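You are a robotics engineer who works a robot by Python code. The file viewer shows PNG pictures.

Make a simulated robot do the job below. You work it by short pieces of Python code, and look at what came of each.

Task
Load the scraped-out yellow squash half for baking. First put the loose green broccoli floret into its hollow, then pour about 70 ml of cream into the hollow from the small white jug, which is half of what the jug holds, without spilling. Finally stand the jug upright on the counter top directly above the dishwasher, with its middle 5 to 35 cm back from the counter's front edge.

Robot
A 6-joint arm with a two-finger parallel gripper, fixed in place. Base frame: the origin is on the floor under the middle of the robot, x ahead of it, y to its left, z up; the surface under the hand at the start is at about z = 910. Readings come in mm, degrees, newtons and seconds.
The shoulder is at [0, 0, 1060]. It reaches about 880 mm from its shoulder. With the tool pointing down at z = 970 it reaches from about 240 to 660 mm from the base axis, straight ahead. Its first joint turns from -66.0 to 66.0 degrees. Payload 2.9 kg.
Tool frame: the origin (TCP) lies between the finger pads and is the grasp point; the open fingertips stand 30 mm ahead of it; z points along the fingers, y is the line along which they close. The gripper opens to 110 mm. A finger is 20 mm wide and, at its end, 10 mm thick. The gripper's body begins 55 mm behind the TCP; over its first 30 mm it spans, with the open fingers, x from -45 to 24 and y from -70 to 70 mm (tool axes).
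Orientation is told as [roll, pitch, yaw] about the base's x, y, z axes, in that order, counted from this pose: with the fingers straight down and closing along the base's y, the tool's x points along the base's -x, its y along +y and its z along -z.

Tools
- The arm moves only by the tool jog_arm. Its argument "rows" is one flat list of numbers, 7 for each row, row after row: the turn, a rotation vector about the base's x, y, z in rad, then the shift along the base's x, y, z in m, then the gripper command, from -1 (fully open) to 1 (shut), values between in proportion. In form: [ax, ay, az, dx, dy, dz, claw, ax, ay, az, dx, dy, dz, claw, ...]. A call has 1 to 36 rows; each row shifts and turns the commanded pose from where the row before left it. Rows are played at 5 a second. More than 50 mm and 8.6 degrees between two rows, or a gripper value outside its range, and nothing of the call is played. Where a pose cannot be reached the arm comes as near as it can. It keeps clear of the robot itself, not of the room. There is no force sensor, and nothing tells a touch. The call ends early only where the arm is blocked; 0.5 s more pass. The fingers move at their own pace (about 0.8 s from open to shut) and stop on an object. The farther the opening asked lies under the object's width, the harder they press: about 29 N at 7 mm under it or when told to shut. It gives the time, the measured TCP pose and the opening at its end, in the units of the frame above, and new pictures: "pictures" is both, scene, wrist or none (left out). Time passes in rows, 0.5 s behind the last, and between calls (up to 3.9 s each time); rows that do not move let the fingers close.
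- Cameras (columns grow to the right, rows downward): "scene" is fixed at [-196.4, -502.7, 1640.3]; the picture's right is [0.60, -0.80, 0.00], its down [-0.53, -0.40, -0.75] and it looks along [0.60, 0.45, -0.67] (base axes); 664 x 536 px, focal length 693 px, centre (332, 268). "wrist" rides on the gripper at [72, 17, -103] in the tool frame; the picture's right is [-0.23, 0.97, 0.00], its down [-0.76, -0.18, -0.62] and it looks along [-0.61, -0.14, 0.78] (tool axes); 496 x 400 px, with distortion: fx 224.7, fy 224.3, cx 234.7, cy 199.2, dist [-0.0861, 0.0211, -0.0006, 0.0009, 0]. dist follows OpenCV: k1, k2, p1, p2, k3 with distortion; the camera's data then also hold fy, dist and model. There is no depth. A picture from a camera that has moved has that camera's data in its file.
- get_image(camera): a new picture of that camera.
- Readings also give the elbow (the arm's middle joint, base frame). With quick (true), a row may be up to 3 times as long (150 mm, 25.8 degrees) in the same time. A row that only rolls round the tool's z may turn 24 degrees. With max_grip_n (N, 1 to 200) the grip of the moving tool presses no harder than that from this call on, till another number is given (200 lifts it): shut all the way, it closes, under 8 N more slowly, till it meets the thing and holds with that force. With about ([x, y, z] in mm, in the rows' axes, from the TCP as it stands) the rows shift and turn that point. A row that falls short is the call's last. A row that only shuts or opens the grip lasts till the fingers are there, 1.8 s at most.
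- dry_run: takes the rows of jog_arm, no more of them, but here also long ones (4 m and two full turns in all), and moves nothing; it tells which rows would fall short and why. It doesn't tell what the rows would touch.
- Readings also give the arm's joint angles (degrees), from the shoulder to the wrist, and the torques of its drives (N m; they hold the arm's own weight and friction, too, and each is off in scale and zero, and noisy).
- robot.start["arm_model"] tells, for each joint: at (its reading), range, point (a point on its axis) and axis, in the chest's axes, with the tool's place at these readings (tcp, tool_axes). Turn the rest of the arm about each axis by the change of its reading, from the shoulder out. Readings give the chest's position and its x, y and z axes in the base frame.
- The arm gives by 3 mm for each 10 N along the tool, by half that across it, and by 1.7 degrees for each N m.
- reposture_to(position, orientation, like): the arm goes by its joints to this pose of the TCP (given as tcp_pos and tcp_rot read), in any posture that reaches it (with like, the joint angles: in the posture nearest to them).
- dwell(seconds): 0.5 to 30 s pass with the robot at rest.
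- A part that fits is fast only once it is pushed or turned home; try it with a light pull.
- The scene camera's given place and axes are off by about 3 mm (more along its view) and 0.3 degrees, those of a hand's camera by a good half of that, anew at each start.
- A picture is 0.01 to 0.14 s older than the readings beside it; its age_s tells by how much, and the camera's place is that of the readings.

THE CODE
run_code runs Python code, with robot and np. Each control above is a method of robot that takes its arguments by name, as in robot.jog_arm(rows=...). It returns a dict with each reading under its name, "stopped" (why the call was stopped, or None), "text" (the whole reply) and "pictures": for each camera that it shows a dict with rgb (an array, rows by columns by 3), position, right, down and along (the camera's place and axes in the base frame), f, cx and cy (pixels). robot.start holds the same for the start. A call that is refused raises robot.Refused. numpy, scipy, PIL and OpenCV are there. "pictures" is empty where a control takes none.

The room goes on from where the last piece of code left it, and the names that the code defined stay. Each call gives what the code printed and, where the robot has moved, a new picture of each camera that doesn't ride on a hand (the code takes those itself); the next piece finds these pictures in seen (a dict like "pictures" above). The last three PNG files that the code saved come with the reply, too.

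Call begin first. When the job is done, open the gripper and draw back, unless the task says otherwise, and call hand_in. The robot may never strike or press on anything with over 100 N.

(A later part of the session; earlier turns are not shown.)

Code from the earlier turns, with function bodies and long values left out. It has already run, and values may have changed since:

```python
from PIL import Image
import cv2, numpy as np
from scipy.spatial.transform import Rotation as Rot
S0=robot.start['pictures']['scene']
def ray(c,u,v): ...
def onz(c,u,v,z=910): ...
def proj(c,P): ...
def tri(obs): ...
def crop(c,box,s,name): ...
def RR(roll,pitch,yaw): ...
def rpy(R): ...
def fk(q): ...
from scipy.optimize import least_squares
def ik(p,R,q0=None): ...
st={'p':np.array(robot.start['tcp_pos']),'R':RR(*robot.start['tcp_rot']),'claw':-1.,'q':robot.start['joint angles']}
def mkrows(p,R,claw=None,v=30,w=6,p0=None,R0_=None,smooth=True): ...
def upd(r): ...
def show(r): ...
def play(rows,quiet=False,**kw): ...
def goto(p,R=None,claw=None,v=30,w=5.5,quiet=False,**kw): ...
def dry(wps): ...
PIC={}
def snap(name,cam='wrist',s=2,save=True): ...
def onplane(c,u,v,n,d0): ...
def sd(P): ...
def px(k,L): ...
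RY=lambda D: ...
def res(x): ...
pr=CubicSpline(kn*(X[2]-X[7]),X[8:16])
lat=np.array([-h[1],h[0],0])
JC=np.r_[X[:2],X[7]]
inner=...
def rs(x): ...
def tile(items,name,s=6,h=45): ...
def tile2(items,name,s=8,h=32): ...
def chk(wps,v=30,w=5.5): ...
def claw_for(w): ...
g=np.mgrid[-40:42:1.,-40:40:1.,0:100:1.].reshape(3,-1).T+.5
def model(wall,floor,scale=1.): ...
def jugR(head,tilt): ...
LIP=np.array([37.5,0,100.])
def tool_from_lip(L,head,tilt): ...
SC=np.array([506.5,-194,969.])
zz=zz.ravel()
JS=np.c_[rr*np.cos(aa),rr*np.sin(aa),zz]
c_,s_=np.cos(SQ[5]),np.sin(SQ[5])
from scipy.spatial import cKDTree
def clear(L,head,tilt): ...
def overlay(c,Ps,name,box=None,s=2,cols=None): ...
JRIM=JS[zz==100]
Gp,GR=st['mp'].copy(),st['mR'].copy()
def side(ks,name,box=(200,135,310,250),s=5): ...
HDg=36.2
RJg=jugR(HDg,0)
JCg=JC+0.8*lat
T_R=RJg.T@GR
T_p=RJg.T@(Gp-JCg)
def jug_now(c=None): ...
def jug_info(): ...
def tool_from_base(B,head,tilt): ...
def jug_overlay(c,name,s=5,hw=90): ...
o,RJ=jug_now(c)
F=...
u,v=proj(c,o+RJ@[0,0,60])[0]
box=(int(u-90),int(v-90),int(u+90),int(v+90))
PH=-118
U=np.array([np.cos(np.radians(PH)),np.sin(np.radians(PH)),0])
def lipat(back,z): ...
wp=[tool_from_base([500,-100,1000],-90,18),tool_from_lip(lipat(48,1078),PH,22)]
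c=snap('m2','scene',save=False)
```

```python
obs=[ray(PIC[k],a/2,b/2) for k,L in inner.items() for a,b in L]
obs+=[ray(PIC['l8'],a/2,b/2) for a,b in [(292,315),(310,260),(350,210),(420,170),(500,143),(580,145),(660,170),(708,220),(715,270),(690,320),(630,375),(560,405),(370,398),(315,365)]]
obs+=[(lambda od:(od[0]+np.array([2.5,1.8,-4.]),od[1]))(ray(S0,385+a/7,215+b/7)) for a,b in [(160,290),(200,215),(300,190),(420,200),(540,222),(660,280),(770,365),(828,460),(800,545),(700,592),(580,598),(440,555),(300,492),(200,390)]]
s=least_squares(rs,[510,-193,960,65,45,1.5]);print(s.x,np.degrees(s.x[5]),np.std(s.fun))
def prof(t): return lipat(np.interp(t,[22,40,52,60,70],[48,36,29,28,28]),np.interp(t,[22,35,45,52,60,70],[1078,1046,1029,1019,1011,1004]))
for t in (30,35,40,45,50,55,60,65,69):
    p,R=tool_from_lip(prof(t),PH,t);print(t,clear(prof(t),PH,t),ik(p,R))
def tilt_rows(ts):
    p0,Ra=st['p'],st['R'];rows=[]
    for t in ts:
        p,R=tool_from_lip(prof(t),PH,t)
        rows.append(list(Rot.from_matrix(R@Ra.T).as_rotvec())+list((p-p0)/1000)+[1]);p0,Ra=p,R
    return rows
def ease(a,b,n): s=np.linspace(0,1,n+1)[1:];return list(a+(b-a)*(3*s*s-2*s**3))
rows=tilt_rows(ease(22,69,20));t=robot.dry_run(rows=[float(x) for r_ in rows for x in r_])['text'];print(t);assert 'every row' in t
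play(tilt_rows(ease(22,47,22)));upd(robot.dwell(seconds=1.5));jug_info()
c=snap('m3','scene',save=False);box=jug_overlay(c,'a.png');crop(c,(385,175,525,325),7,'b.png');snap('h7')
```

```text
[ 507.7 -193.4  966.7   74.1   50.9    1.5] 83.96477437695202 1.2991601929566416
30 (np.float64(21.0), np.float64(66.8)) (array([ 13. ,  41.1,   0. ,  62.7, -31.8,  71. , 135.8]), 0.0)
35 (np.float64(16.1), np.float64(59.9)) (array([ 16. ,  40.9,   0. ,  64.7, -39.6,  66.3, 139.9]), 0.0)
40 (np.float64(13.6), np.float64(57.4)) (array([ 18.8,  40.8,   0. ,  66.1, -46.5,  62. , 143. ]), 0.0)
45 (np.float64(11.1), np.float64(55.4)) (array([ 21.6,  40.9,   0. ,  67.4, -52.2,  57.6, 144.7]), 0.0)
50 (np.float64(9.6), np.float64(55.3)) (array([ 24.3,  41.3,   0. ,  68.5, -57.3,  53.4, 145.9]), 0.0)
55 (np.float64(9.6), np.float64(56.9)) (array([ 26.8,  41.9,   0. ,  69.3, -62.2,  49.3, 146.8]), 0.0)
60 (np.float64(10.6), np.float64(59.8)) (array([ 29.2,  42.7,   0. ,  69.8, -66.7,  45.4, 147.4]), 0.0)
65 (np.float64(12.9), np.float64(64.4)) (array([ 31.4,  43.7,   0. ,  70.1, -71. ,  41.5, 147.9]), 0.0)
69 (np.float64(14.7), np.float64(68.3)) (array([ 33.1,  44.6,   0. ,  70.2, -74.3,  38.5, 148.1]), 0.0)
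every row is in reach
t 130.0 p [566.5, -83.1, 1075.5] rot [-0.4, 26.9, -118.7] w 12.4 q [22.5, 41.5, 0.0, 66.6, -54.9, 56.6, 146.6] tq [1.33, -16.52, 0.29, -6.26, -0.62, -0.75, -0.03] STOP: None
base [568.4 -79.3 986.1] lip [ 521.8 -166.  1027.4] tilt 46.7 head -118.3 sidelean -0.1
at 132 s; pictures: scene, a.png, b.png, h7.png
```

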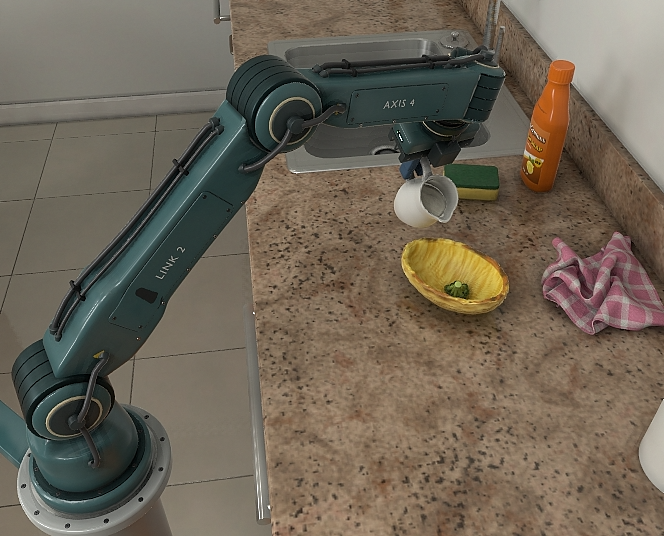

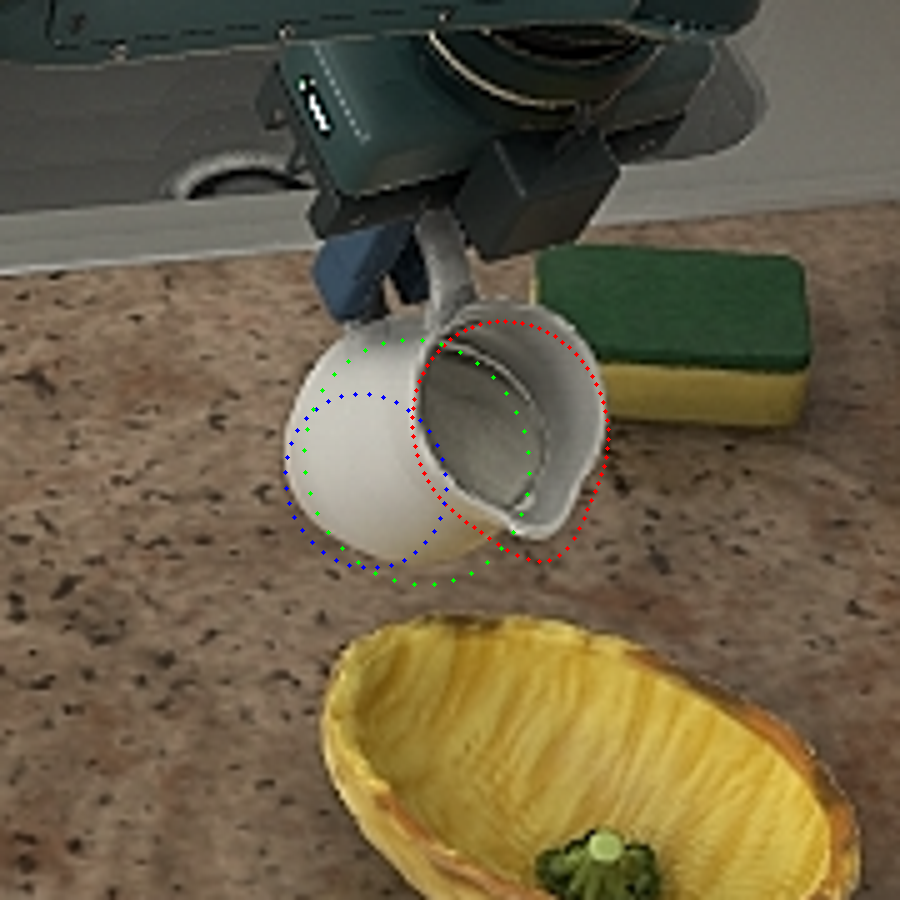

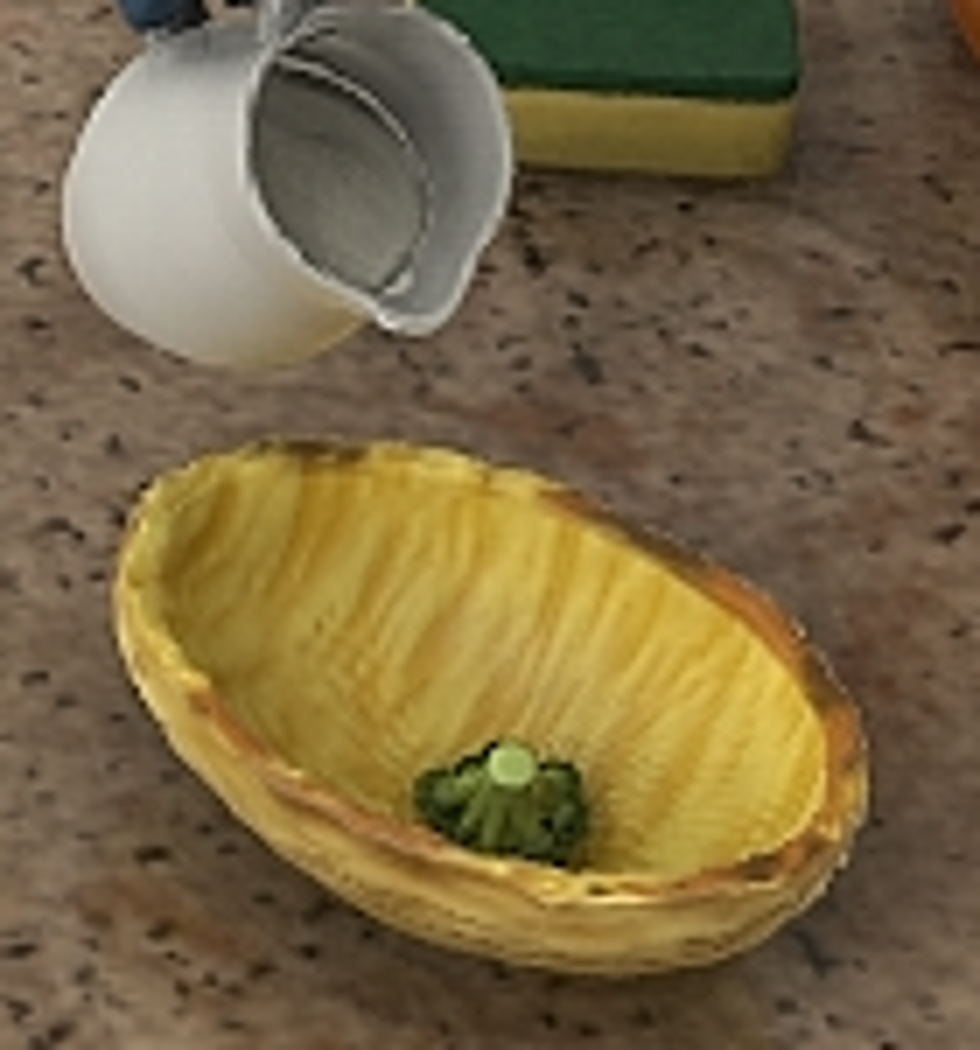

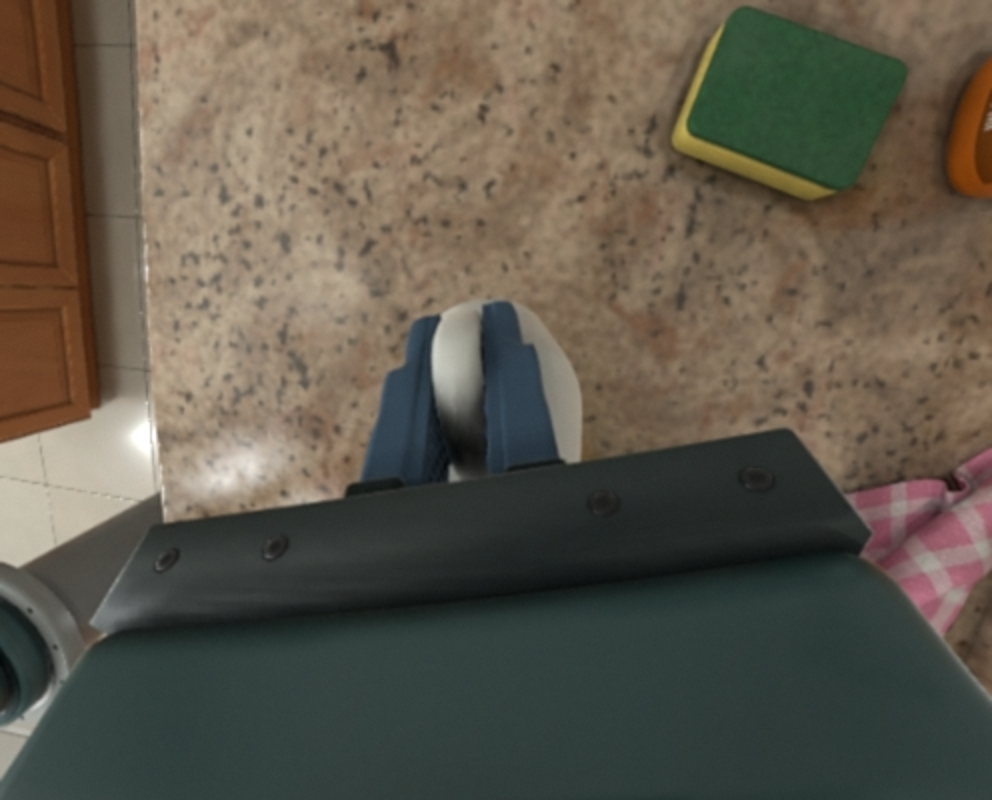

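```python
def inner_r(z,a,wall): return pr(z)-wall+8.0*np.clip((z-70)/30,0,1)**1.2*np.exp(-(a/0.40)**2)
ga=np.arctan2(g[:,1],g[:,0]);gr=np.hypot(g[:,0],g[:,1])
def mk(wall,floor): return g[(gr<inner_r(g[:,2],ga,wall))&(g[:,2]>floor)]
WALL=3.;VJ=mk(WALL,4.5)
def line(RJ,vol,V=VJ,wall=WALL):
    up=RJ[2];lv=np.sort(V@up)[int(vol*1000)];out=[];z=np.linspace(4,100,385)
    for a in np.radians(np.arange(-180,180,5.)):
        r_=inner_r(z,a,wall);P=np.c_[r_*np.cos(a),r_*np.sin(a),z];f=P@up-lv;i=np.where(f>0)[0]
        if len(i) and i[0]>0: out.append(P[i[0]])
    return np.array(out),lv
for t in range(50,72,2):
    up=jugR(0,t)[2];print(t,(VJ@up<np.array([inner_r(100,0,WALL),0,100])@up).sum()//1000,end='; ')
def liq_overlay(c,vols,name,sh=(-1.3,-4.6)):
    o,RJ=jug_now(c);c2=dict(c);c2['cx']=c['cx']+sh[0];c2['cy']=c['cy']+sh[1]
    u,v=proj(c2,o+RJ@[0,0,85])[0];box=(int(u-36),int(v-36),int(u+36),int(v+36))
    overlay(c2,[JRIM@RJ.T+o]+[line(RJ,vv)[0]@RJ.T+o for vv in vols],name,box,14)
liq_overlay(PIC['m3'],[140,120,155],'a.png')
```

```text
50 153; 52 143; 54 133; 56 122; 58 111; 60 100; 62 89; 64 78; 66 67; 68 58; 70 48;
at 132 s; pictures: a.png
```

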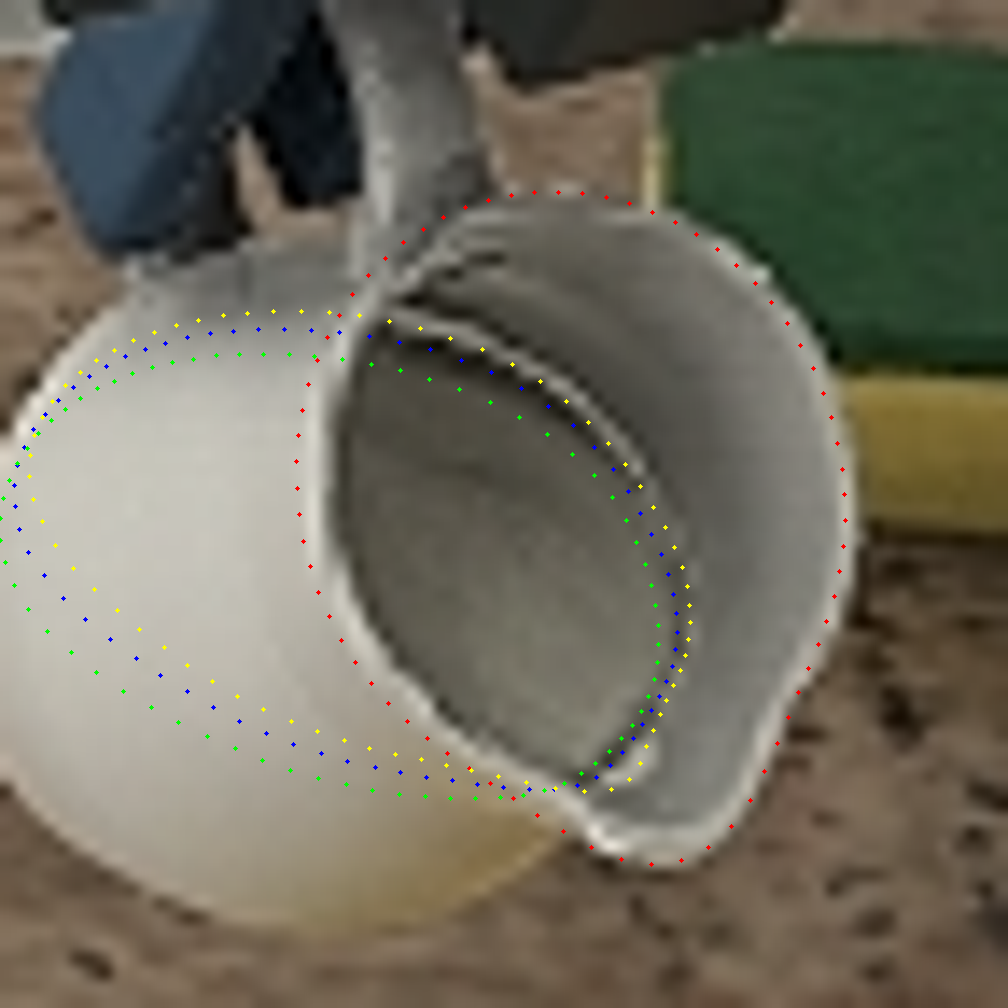

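```python
def rec(r,name):
    c=dict(r['pictures']['scene']);c['tp']=st['mp'].copy();c['tR']=st['mR'].copy();PIC[name]=c;jug_info()
r=play(tilt_rows([47.5,48.5,49.6,50.7,51.8,52.9,54,55,56,57,58,59,60,61,62,63,64,64.8,65.4,65.7]),pictures='scene');rec(r,'p1')
r=play(tilt_rows([65.7]*4),pictures='scene');rec(r,'p2')
r=play(tilt_rows([65.7]*2),pictures='scene');rec(r,'p3')
r=play(tilt_rows([64.5,62,59.5,57.5,56.4,56]));upd(robot.dwell(seconds=1.5));jug_info();snap('p4','scene',save=False)
ims=[np.array(Image.fromarray(PIC[k]['rgb']).crop((385,175,525,325)).resize((560,600),Image.BICUBIC)) for k in ('p1','p2','p3','p4')]
Image.fromarray(np.vstack([np.hstack(ims[:2]),np.hstack(ims[2:])])).save('b.png')
liq_overlay(PIC['p4'],[70,55,85],'a.png')
```

```text
t 135.8 p [555.0, -105.5, 1082.7] rot [-0.7, 45.7, -118.5] w 12.4 q [31.6, 44.3, 0.0, 68.9, -72.2, 41.4, 149.1] tq [1.0, -15.6, 0.6, -6.04, -1.08, -1.32, 0.0] STOP: None
base [570.4 -76.1 999.4] lip [ 520.6 -170.3 1006.7] tilt 65.5 head -117.9 sidelean -0.2
t 137.1 p [555.1, -105.6, 1082.9] rot [-0.7, 45.7, -118.6] w 12.4 q [31.6, 44.3, 0.0, 68.8, -72.2, 41.5, 149.1] tq [0.55, -15.62, 0.65, -6.23, -1.06, -1.13, -0.02] STOP: None
base [570.6 -76.2 999.6] lip [ 520.6 -170.3 1006.9] tilt 65.5 head -118.0 sidelean -0.2
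t 137.8 p [555.3, -105.4, 1083.0] rot [-0.7, 45.7, -118.5] w 12.4 q [31.6, 44.3, 0.0, 68.7, -72.2, 41.5, 149.2] tq [0.78, -15.95, 0.69, -5.8, -0.93, -1.13, -0.08] STOP: None
base [570.7 -76.  999.7] lip [ 520.9 -170.2 1007. ] tilt 65.5 head -117.9 sidelean -0.2
t 139.7 p [560.2, -94.2, 1075.9] rot [-0.6, 36.1, -118.5] w 12.4 q [27.4, 42.6, 0.0, 68.1, -63.9, 49.0, 148.1] tq [0.75, -15.46, 0.52, -6.14, -0.79, -0.96, -0.08] STOP: None
base [569.2 -77.3 988.4] lip [ 520.5 -169.1 1013.2] tilt 56.0 head -118.0 sidelean -0.2
at 141 s; pictures: scene, b.png, a.png
```

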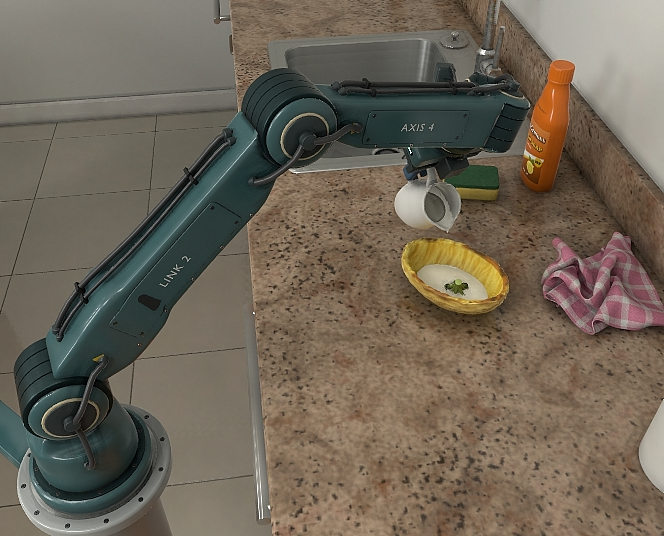

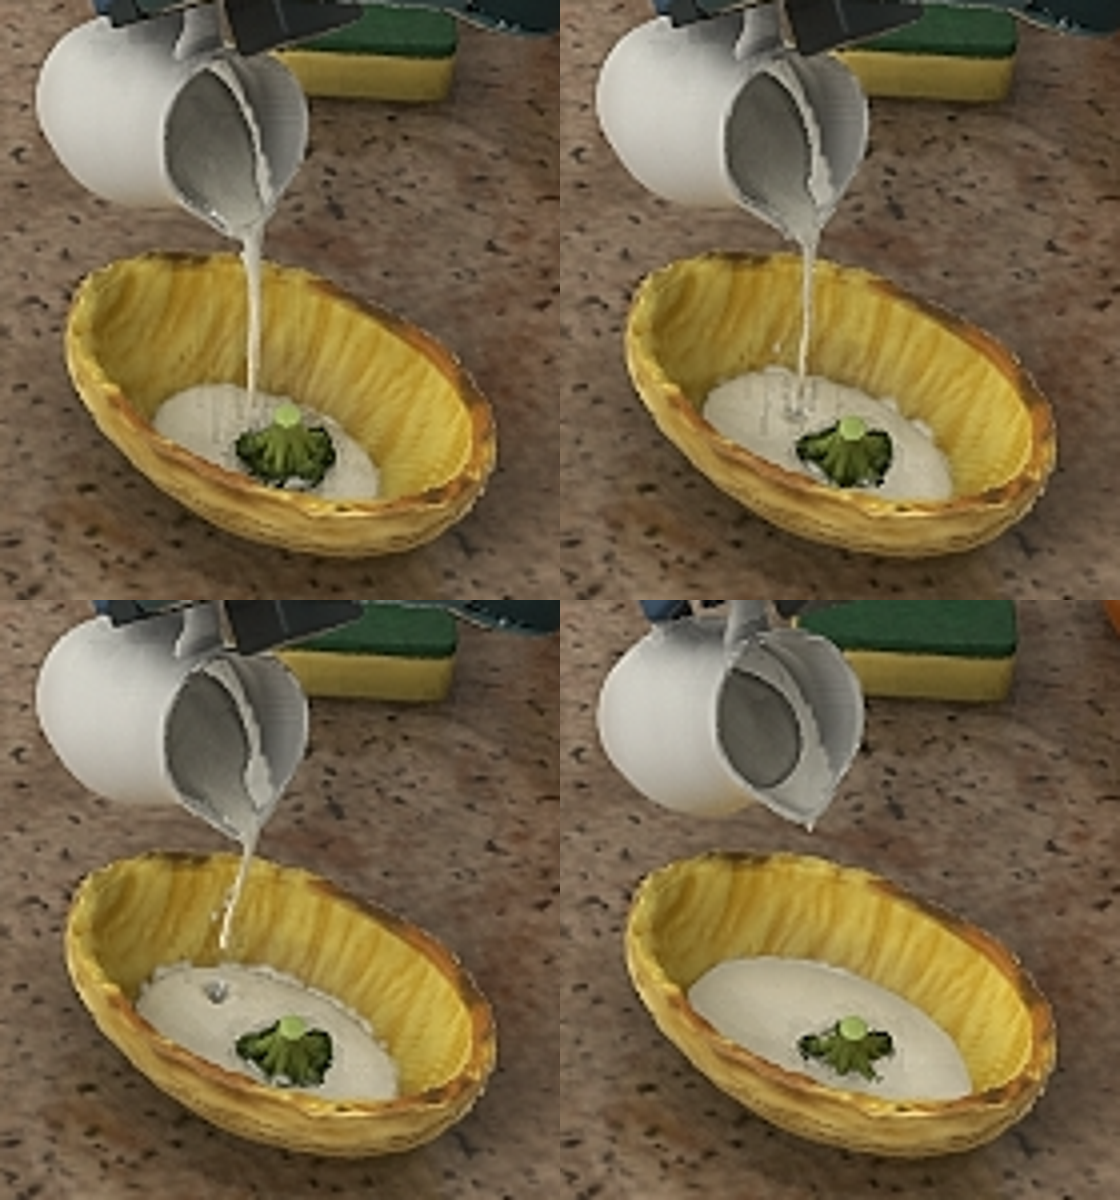

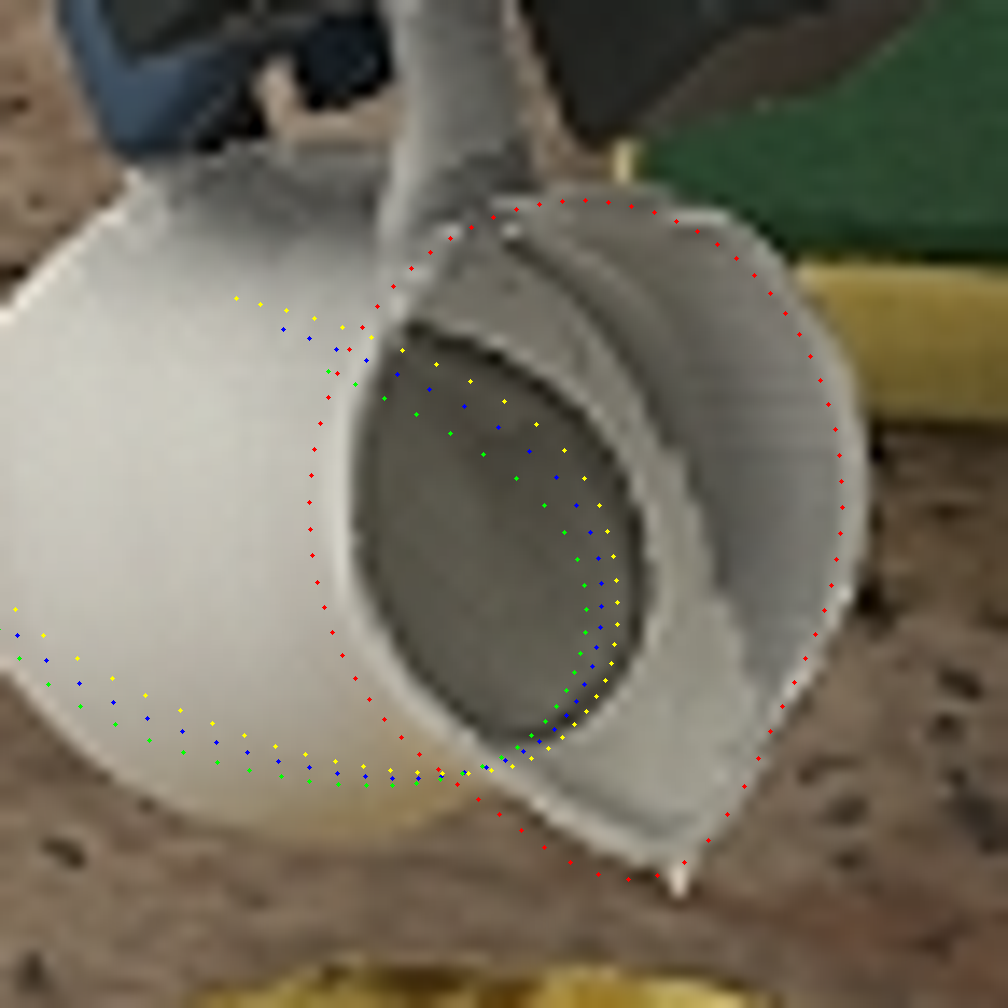

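```python
def boxof(c,sh=(-1.3,-4.6)):
    o,RJ=jug_now(c);u,v=proj(c,o+RJ@[0,0,85])[0]+sh;return int(u-36),int(v-36)
def enh(k,name):
    x0,y0=boxof(PIC[k]);im=np.array(Image.fromarray(PIC[k]['rgb']).crop((x0,y0,x0+72,y0+72)).resize((1008,1008),Image.BICUBIC));Image.fromarray(im).save(name)
enh('m3','a.png');enh('p4','b.png');crop(PIC['p4'],(395,225,520,325),8,'c.png')
```

```text
at 141 s; pictures: a.png, b.png, c.png
```

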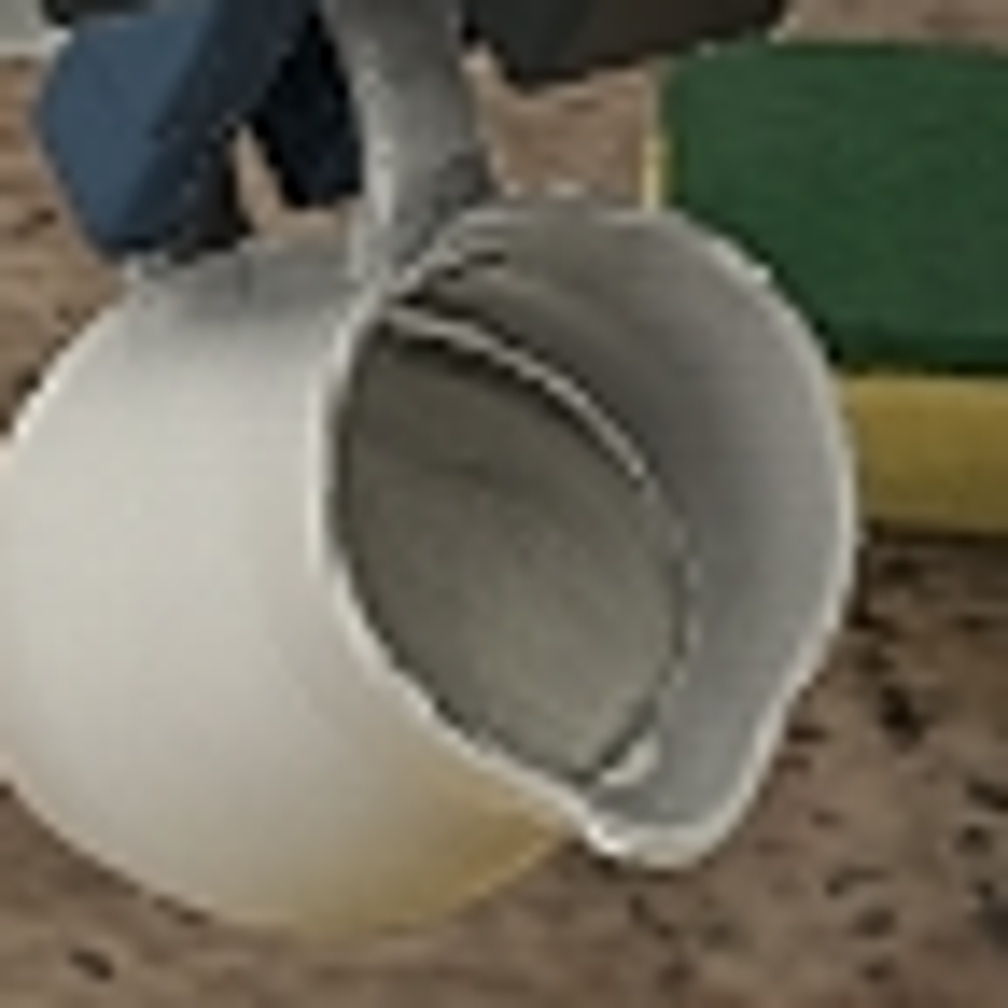

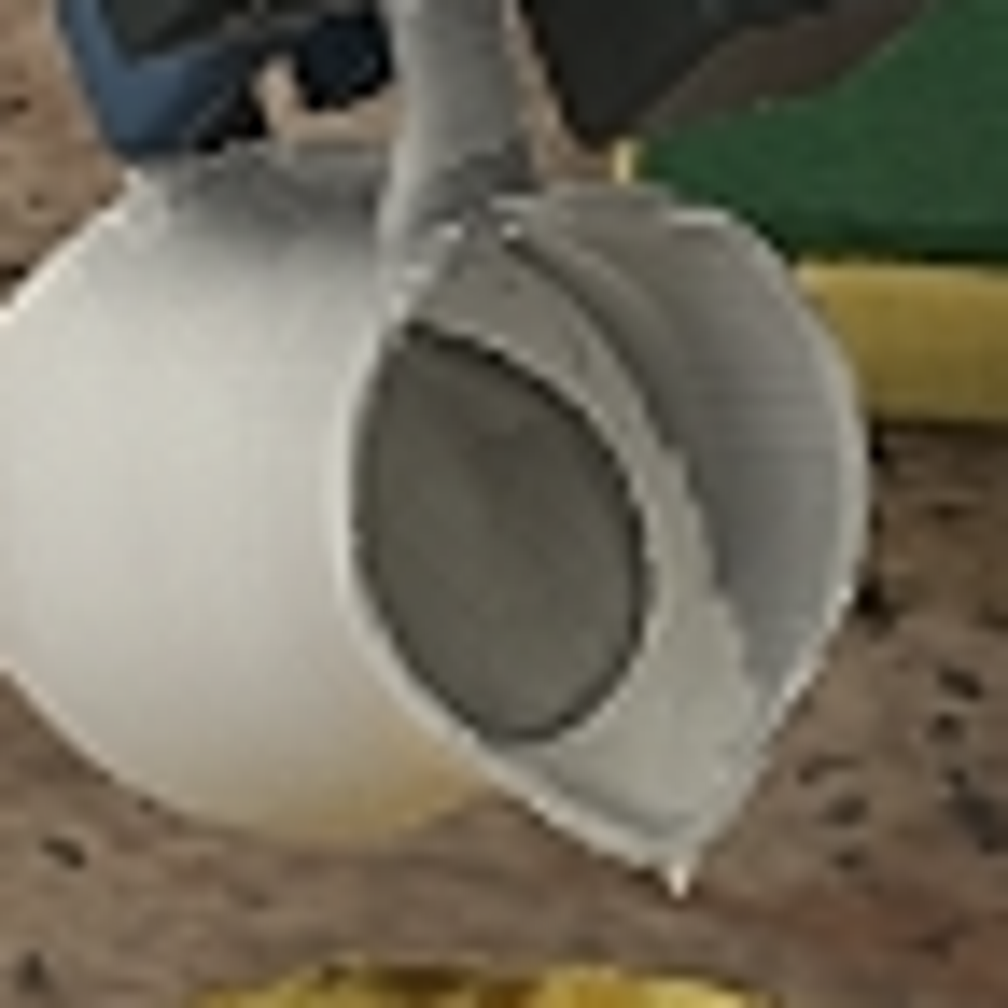

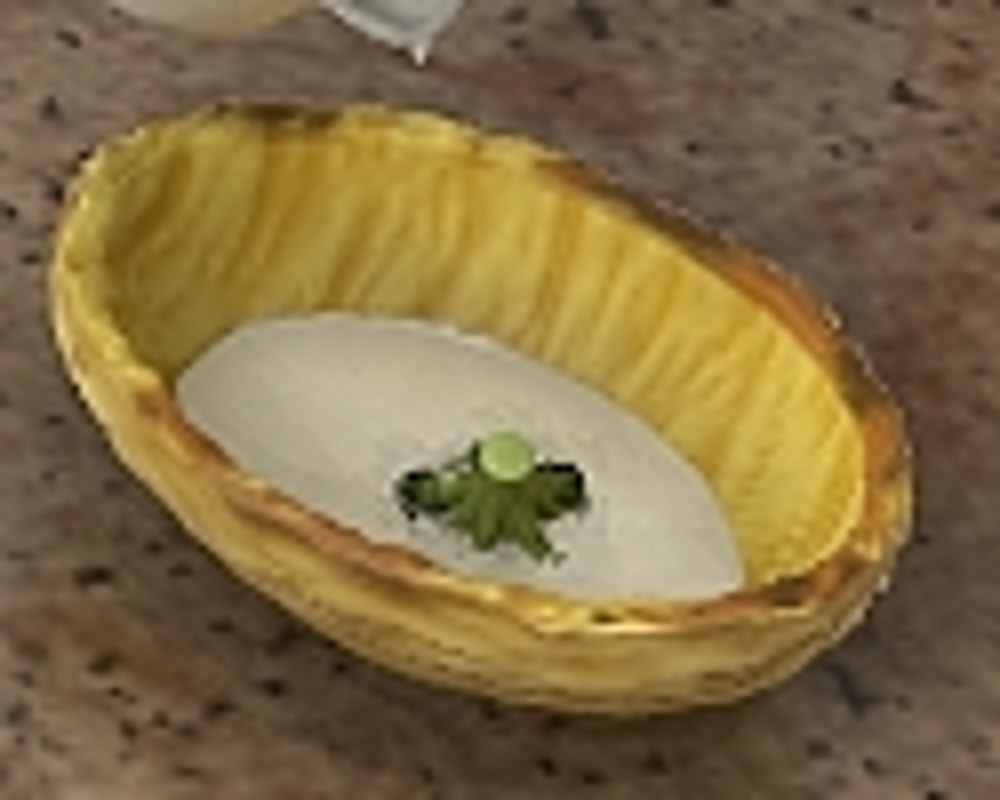

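```python
def jug_vol(k,rimpts,edge,wall=WALL,V=None):
    V=VJ if V is None else V
    c=PIC[k];x0,y0=boxof(c);o,RJ=jug_now(c)
    a=np.radians(np.arange(-180,180,.5));r_=pr(100)-1.2+8*np.exp(-(a/.40)**2);P=np.c_[r_*np.cos(a),r_*np.sin(a),0*a+99.5]
    uv=proj(c,P@RJ.T+o);T=cKDTree(uv);pts=np.array(rimpts)/14+[x0,y0]
    s=least_squares(lambda d:T.query(pts-d)[0],[0,-5.],diff_step=None);sh=s.x
    out=[]
    for e in np.array(edge)/14+[x0,y0]-sh:
        oo,d=ray(c,*e);oo=RJ.T@(oo-o);d=RJ.T@d;t0=(100-oo[2])/d[2];ts=t0+np.arange(0,130,.1);Q=oo+np.outer(ts,d)
        f=np.hypot(Q[:,0],Q[:,1])-inner_r(Q[:,2],np.arctan2(Q[:,1],Q[:,0]),wall);i=np.where(f>0)[0][0];q=Q[i]
        out.append((int((V@RJ[2]<q@RJ[2]).sum()/1000),int(q[2]),int(np.degrees(np.arctan2(q[1],q[0])))))
    print(k,sh,np.round(np.sqrt(np.mean(s.fun**2)),2),out)
jug_vol('m3',[(318,480),(330,570),(385,670),(345,350),(560,192),(680,215),(760,275),(825,390),(850,500),(838,600),(660,855)],[(420,328),(500,356),(570,402),(630,470),(675,560),(686,640),(660,700)])
jug_vol('p4',[(340,480),(350,590),(400,680),(365,370),(600,190),(720,215),(800,295),(850,400),(862,500),(845,590),(660,865)],[(420,325),(500,350),(570,402),(625,480),(650,570),(635,660),(580,725)])
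pool=[(178,385),(200,355),(250,322),(330,312),(420,320),(500,345),(600,392),(680,455),(725,520),(745,585)]
SOFF=np.array([2.5,1.8,-4.])
def poolfit(c,pts):
    def f(x):
        out=[]
        for a,b in pts:
            o,d=ray(c,395+a/8,225+b/8);o=o+SOFF;P=(o+d*(x[0]-o[2])/d[2])[:2]-[507,-193.7];u=P@[c_,s_];v=P@[-s_,c_]
            out.append((np.hypot(u/x[1],v/x[2])-1)*40)
        return out+[(x[1]/x[2]-74/51)*10]
    s=least_squares(f,[943,55,38]);z,a,b=s.x;hh=z-924;print(s.x,np.std(s.fun),'paraboloid',np.pi*a*b*hh/2000,'ellipsoid',np.pi*a*b*hh*(3*43-hh)/(3*(2*43-hh))/1000)
poolfit(PIC['p4'],pool)
```

```text
m3 [-0.2 -5.1] 0.44 [(147, 29, 135), (146, 35, 122), (141, 41, 109), (136, 49, 93), (135, 60, 72), (134, 69, 51), (123, 71, 35)]
p4 [ 0.7 -5.7] 0.56 [(88, 17, 112), (94, 25, 102), (91, 34, 91), (88, 45, 76), (91, 58, 58), (86, 67, 36), (81, 71, 13)]
[936.1  57.1  40. ] 0.2837004316273769 paraboloid 43.502053896794116 ellipsoid 45.880995703308194
at 141 s; pictures: none, as the robot has not moved
```

```python
def pool_pts(c):
    im=cv2.resize(c['rgb'][225:325,395:520],None,fx=8,fy=8,interpolation=cv2.INTER_CUBIC);hsv=cv2.cvtColor(im,cv2.COLOR_RGB2HSV)
    m=((hsv[...,1]<85)&(hsv[...,2]>120)).astype(np.uint8);mask=np.zeros_like(m);cv2.fillPoly(mask,[np.array([(120,230),(240,150),(500,180),(750,320),(840,470),(760,580),(580,600),(400,540),(230,460),(160,380)])],1)
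    m=cv2.morphologyEx(m*mask,cv2.MORPH_OPEN,np.ones((7,7),np.uint8));m=cv2.morphologyEx(m,cv2.MORPH_CLOSE,np.ones((15,15),np.uint8))
    pts=[]
    for a in np.radians(list(range(-156,-135,5))+list(range(-85,15,8))):
        rr_=np.arange(330,60,-1);xs=(470+rr_*np.cos(a)).astype(int);ys=(520+rr_*np.sin(a)).astype(int);i=np.where(m[ys,xs])[0]
        if len(i): pts.append((xs[i[0]],ys[i[0]]))
    return pts
for k in ('p1','p2','p3','p4'): print(k,end=' ');poolfit(PIC[k],pool_pts(PIC[k]))
print(onz(PIC['p3'],385+215/4,175+392/4,939)+SOFF,onz(PIC['p1'],385+252/4,175+420/4,935)+SOFF)
def prof(t): return lipat(np.interp(t,[22,40,52,56,61,70],[48,36,29,28,22,21]),np.interp(t,[22,35,45,52,56,61,70],[1078,1046,1029,1019,1015,1011,1003]))
for t in (56,58,61,65,69,71): print(t,clear(prof(t),PH,t),ik(*tool_from_lip(prof(t),PH,t)))
```

```text
p1 [928.   45.5  33. ] 1.30506403630687 paraboloid 9.505920226820754 ellipsoid 9.661709118718488
p2 [931.1  50.2  37.5] 1.3787928388214135 paraboloid 21.12513287305899 ellipsoid 21.763404573683417
p3 [938.5  51.4  34.5] 1.0937158028133238 paraboloid 40.300929130801464 ellipsoid 43.02264217378031
p4 [936.   56.2  39.1] 0.48498173010014456 paraboloid 41.58811318420164 ellipsoid 43.84611997625
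[ 521.1 -163.6  935. ] [ 520.  -180.7  931. ]
56 (np.float64(9.6), np.float64(57.5)) (array([ 27.4,  42. ,   0. ,  69.4, -63.1,  48.5, 146.9]), 0.0)
58 (np.float64(9.4), np.float64(59.0)) (array([ 28.6,  42.3,   0. ,  69.6, -65.2,  47.1, 147.2]), 0.0)
61 (np.float64(9.3), np.float64(61.4)) (array([ 30.3,  42.9,   0. ,  69.8, -68.2,  44.9, 147.5]), 0.0)
65 (np.float64(10.5), np.float64(64.3)) (array([ 32.1,  43.7,   0. ,  70. , -71.6,  41.8, 147.8]), 0.0)
69 (np.float64(11.6), np.float64(67.5)) (array([ 33.9,  44.7,   0. ,  70.2, -74.9,  38.8, 147.9]), 0.0)
71 (np.float64(13.0), np.float64(70.0)) (array([ 34.7,  45.3,   0. ,  70.1, -76.6,  37.3, 148. ]), 0.0)
at 141 s; pictures: none, as the robot has not moved
```

```python
tt=np.arange(40,80,1.);vs=[(VJ@jugR(0,t)[2]<np.array([inner_r(100,0,WALL),0,100])@jugR(0,t)[2]).sum()/1000 for t in tt]
def sim(t0,seq,V,k,n,H0):
    ts=[0];an=[t0]
    for x in seq:
        if isinstance(x,tuple): ts.append(ts[-1]+x[0]);an.append(an[-1])
        else: ts.append(ts[-1]+.2);an.append(x-.2)
    for t in np.arange(0,ts[-1]+1,.01):
        H=V-np.interp(np.interp(t,ts,an),tt,vs)-H0
        if H>0: V-=k*(H/30)**n*.01
    return V
seq1=[47.5,48.5,49.6,50.7,51.8,52.9,54,55,56,57,58,59,60,61,62,63,64,64.8,65.4,65.7,(3.0,),64.5,62,59.5,57.5,56.4,56]
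from scipy.optimize import brentq
def seq2(top,hold): return [57,59,61.5,64,66.3,68.3,top-.5,top]+[top]*hold+[top-1.5,top-4.5,top-8,top-11,58,57]
for n,H0 in [(1.5,0),(2.5,0),(1.5,10),(2.5,-8),(1.5,16)]:
    k=brentq(lambda k:sim(47,seq1,140,k,n,H0)-90,.1,300)
    print(n,H0,round(k,1),[(top,hd,round(90-sim(56,seq2(top,hd),90,k,n,H0),1)) for top in (69.5,70.5) for hd in (6,9,12)])
```

```text
1.5 0 7.9 [(69.5, 6, np.float64(15.3)), (69.5, 9, np.float64(18.1)), (69.5, 12, np.float64(20.4)), (70.5, 6, np.float64(17.7)), (70.5, 9, np.float64(20.8)), (70.5, 12, np.float64(23.5))]
2.5 0 8.0 [(69.5, 6, np.float64(14.5)), (69.5, 9, np.float64(16.8)), (69.5, 12, np.float64(18.6)), (70.5, 6, np.float64(17.6)), (70.5, 9, np.float64(20.2)), (70.5, 12, np.float64(22.3))]
1.5 10 15.4 [(69.5, 6, np.float64(14.8)), (69.5, 9, np.float64(17.1)), (69.5, 12, np.float64(18.9)), (70.5, 6, np.float64(17.8)), (70.5, 9, np.float64(20.5)), (70.5, 12, np.float64(22.5))]
2.5 -8 4.3 [(69.5, 6, np.float64(14.7)), (69.5, 9, np.float64(17.3)), (69.5, 12, np.float64(19.4)), (70.5, 6, np.float64(17.4)), (70.5, 9, np.float64(20.3)), (70.5, 12, np.float64(22.7))]
1.5 16 33.0 [(69.5, 6, np.float64(15.3)), (69.5, 9, np.float64(17.0)), (69.5, 12, np.float64(18.2)), (70.5, 6, np.float64(19.1)), (70.5, 9, np.float64(21.1)), (70.5, 12, np.float64(22.4))]
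at 141 s; pictures: none, as the robot has not moved
```

```python
sq=seq2(70.5,9)[:-1]+[56.5,56]
rows=tilt_rows(sq);t=robot.dry_run(rows=[float(x) for r_ in rows for x in r_])['text'];print(t);assert 'every row' in t
play(rows);upd(robot.dwell(seconds=4));jug_info();snap('p5','scene',save=False)
enh('p5','b.png');crop(PIC['p5'],(395,225,520,325),8,'c.png');poolfit(PIC['p5'],pool_pts(PIC['p5']))
```

```text
every row is in reach
t 146.2 p [560.2, -96.0, 1078.2] rot [-0.1, 36.3, -118.2] w 12.4 q [27.4, 42.2, 0.0, 68.7, -63.6, 48.7, 147.4] tq [0.77, -15.45, 0.55, -5.77, -0.67, -0.77, -0.09] STOP: None
base [569.4 -79.  990.5] lip [ 520.8 -170.8 1015.1] tilt 56.1 head -117.9 sidelean 0.1
[938.7  59.1  41.7] 0.39357944598139616 paraboloid 56.92347470432428 ellipsoid 60.83087774927319
at 150 s; pictures: scene, b.png, c.png
```

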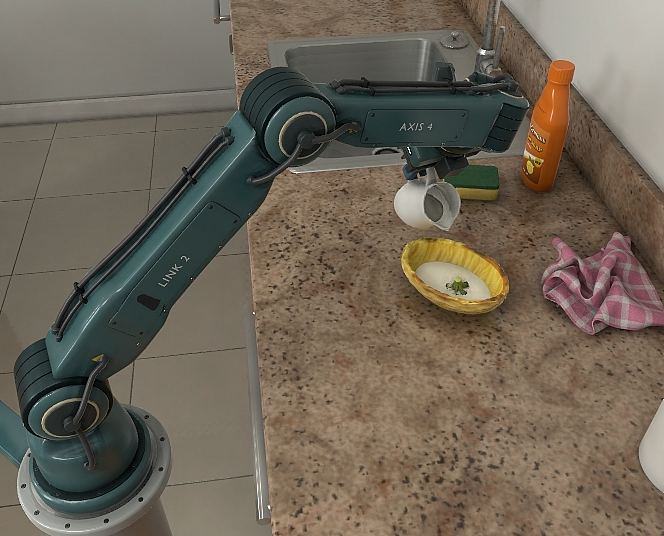

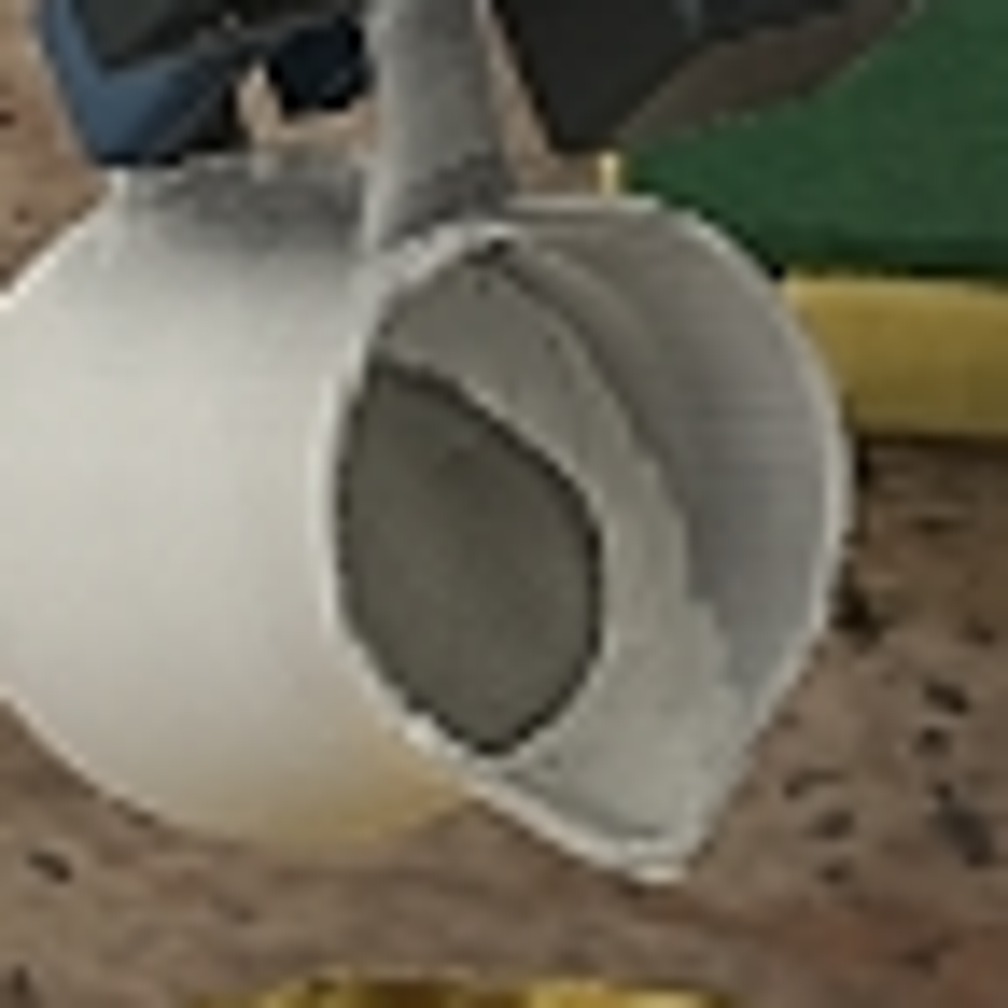

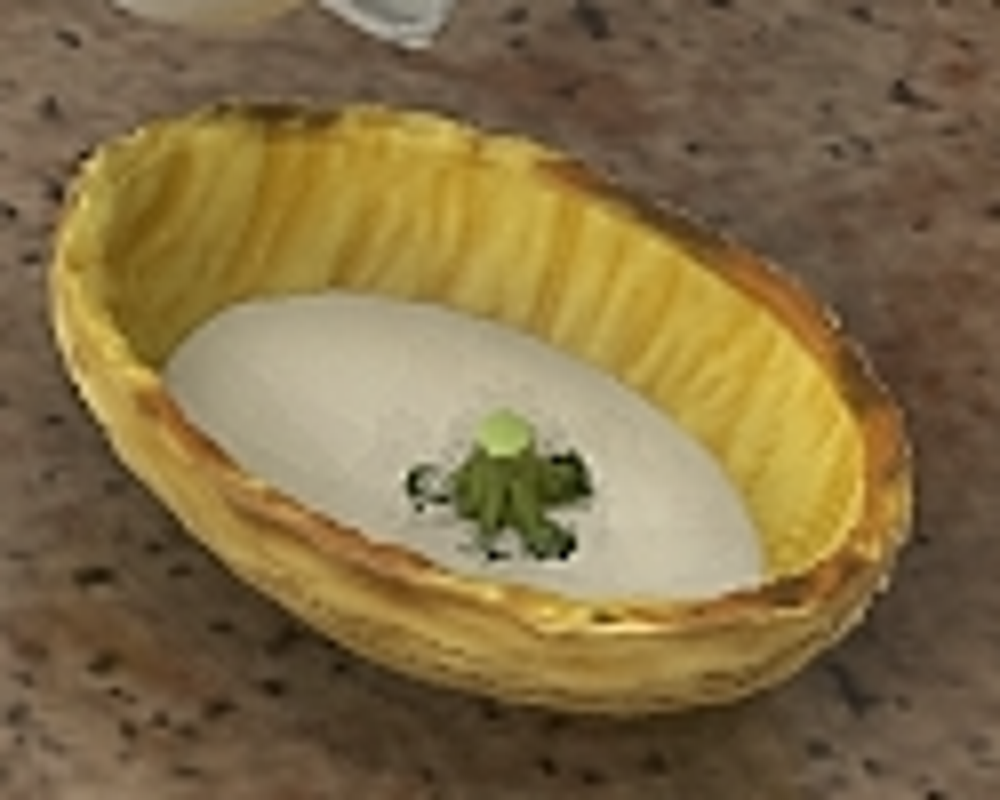

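```python
jug_vol('p5',[(324,480),(332,600),(385,690),(352,370),(600,203),(700,220),(780,300),(828,400),(845,500),(828,600),(650,872)],[(390,360),(460,385),(530,440),(590,500),(605,580),(595,660),(550,728)])
poolfit(PIC['p5'],[(168,370),(195,330),(250,300),(340,292),(430,303),(520,330),(610,372),(690,435),(745,505),(765,570)])
```

```text
p5 [-0.7 -5.3] 0.51 [(70, 13, 107), (73, 21, 98), (68, 29, 85), (70, 40, 74), (63, 48, 59), (63, 57, 40), (61, 63, 18)]
[938.6  60.2  43.1] 0.32371945929555046 paraboloid 59.54668619958404 ellipsoid 63.601435545274214
at 150 s; pictures: none, as the robot has not moved
```

```python
play(tilt_rows(ease(56,22,20)));upd(robot.dwell(seconds=2));jug_info()
B=np.array([385.,-80,JC[2]]);print(sd(B))
wp=[tool_from_base([500,-90,1000],-90,18),tool_from_base([420,-85,1000],-45,12),tool_from_base([390,-80,990],0,5),tool_from_base(B+[0,0,50],HDg,0),tool_from_base(B+[0,0,10],HDg,0)]
for p,R in wp: print(p,ik(p,R))
chk(wp)
for p,R in wp: goto(p,R,v=14,w=4)
upd(robot.dwell(seconds=1));jug_info();snap('h8',save=False);side(['h5','h8'],'a.png')
```

```text
t 154.7 p [579.0, -59.3, 1081.7] rot [0.0, 2.4, -118.4] w 12.4 q [7.7, 42.1, 0.0, 58.7, -10.9, 78.2, 121.4] tq [0.63, -16.08, 0.54, -6.97, -0.17, 0.14, -0.01] STOP: None
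base [563.9 -88.5 998.2] lip [ 529.6 -152.4 1076.6] tilt 22.2 head -118.1 sidelean 0.1
[215.7 125.8 910.6]
[ 499.8  -51.  1080.7] (array([ 4.6, 28.4,  0. , 83.5,  4.8, 68.1, 81.3]), 0.0)
[ 386.5  -51.7 1076.2] (array([  3.7,   9.5,   0. , 113.1,   8.4,  51.3,  34.8]), 0.0)
[ 333.8  -80.2 1059.9] (array([ 16.9,   0.4,   0. , 128.7,  -5.2,  36.6, -13. ]), 0.0)
[ 335.  -116.8 1025.3] (array([ 33.5,   9.2,   0. , 127.7, -22.4,  33.8, -55.3]), 0.0)
[ 335.  -116.8  985.3] (array([ 33.2,  14.1,   0. , 130.8, -20.6,  26.2, -58.4]), 0.0)
every row is in reach 22
t 159.4 p [501.2, -50.1, 1080.4] rot [-0.2, -1.7, -90.1] w 12.4 q [4.5, 28.7, 0.0, 82.6, 4.7, 68.6, 81.3] tq [1.17, -14.2, 0.52, -6.39, -0.02, -0.07, 0.0] STOP: None
t 163.3 p [386.2, -53.0, 1075.1] rot [0.0, -7.8, -45.4] w 12.4 q [3.8, 9.6, 0.0, 112.9, 8.2, 51.4, 34.9] tq [0.69, -9.53, 0.47, -6.15, 0.26, -0.42, -0.11] STOP: None
t 167.1 p [335.3, -79.9, 1059.2] rot [0.3, -14.8, -0.6] w 12.4 q [17.1, 0.6, 0.0, 128.2, -5.6, 36.9, -12.7] tq [1.3, -7.64, 0.59, -6.04, -0.31, -0.72, -0.09] STOP: None
t 170.2 p [335.7, -117.4, 1025.1] rot [0.3, -19.8, 35.9] w 12.4 q [33.4, 9.4, 0.0, 127.0, -22.7, 34.5, -54.9] tq [1.28, -8.25, 0.42, -5.41, -0.95, -0.33, -0.09] STOP: None
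t 171.6 p [335.6, -118.7, 983.4] rot [0.3, -19.7, 35.8] w 12.4 q [33.2, 14.4, 0.0, 130.2, -20.8, 26.8, -58.3] tq [1.0, -9.24, 0.56, -4.53, -0.92, -0.34, -0.08] STOP: None
base [385.5 -81.9 919.1] lip [ 416.   -60.  1019.1] tilt 0.2 head 36.1 sidelean 0.2
at 173 s; pictures: scene, a.png
```

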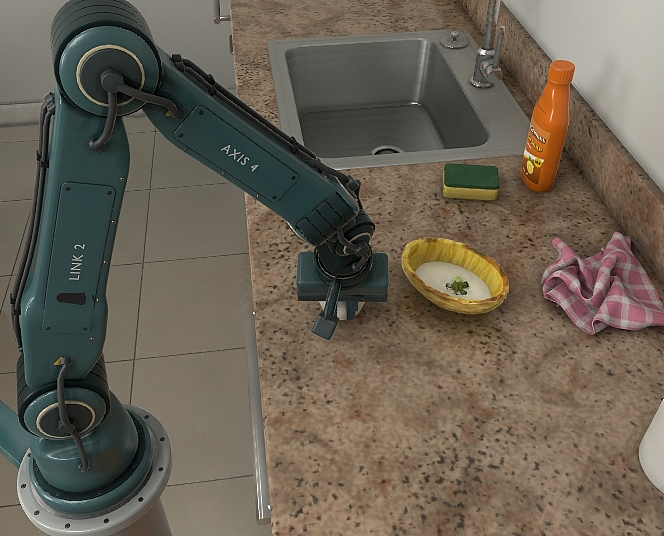

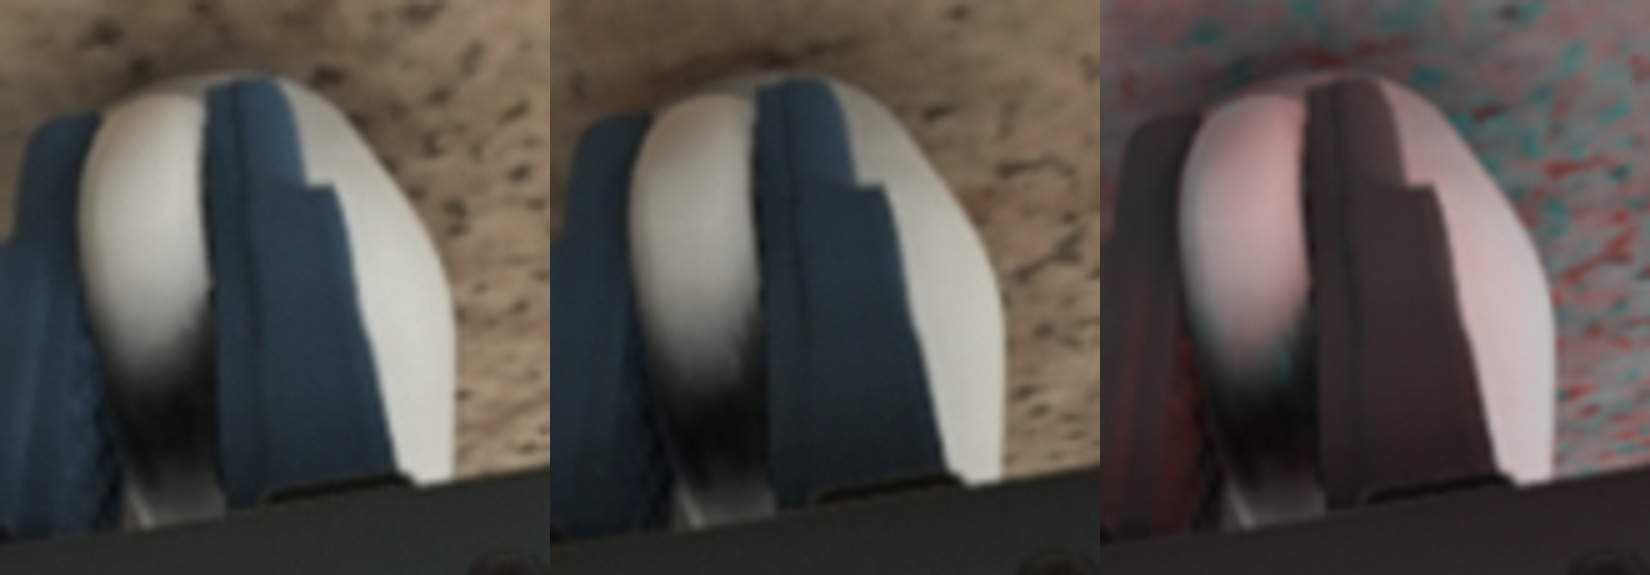

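```python
goto(st['p']+[0,0,-6],v=3)
for i in range(3):
    goto(st['p']+[0,0,-1.5],v=1.5)
    if st['mp'][2]<975.0 or st['r']['joint torques'][4]>-0.6: break
upd(robot.dwell(seconds=1));show(st['r']);jug_info()
```

```text
t 173.4 p [336.0, -117.1, 980.4] rot [0.3, -19.7, 35.8] w 12.4 q [33.1, 15.0, 0.0, 130.5, -20.7, 25.9, -58.5] tq [0.78, -8.47, 0.4, -4.75, -0.91, -0.48, -0.12] STOP: None
t 174.1 p [335.3, -118.3, 977.5] rot [0.3, -19.8, 35.8] w 12.4 q [33.1, 15.3, 0.0, 130.6, -20.6, 25.5, -58.6] tq [0.83, -8.68, 0.5, -4.35, -0.87, -0.5, -0.12] STOP: None
t 174.8 p [336.1, -117.1, 975.7] rot [0.3, -19.8, 35.8] w 12.4 q [33.1, 15.6, 0.0, 130.7, -20.5, 25.2, -58.8] tq [0.88, -8.69, 0.31, -4.24, -0.87, -0.48, -0.09] STOP: None
t 175.6 p [337.7, -117.6, 974.7] rot [0.2, -19.9, 35.9] w 12.4 q [33.1, 15.8, 0.0, 130.9, -20.7, 24.6, -58.9] tq [1.64, -8.53, 0.6, -3.93, -0.62, -0.02, -0.09] STOP: None
t 176.6 p [337.5, -117.9, 974.6] rot [0.3, -20.1, 35.9] w 12.4 q [33.2, 15.8, 0.0, 130.9, -20.8, 24.6, -59.0] tq [1.09, -8.21, 0.46, -3.61, -0.43, -0.02, -0.05] STOP: None
base [387.5 -80.6 910.2] lip [ 417.6  -59.1 1010.4] tilt 0.4 head 36.3 sidelean 0.3
at 177 s; pictures: scene
```

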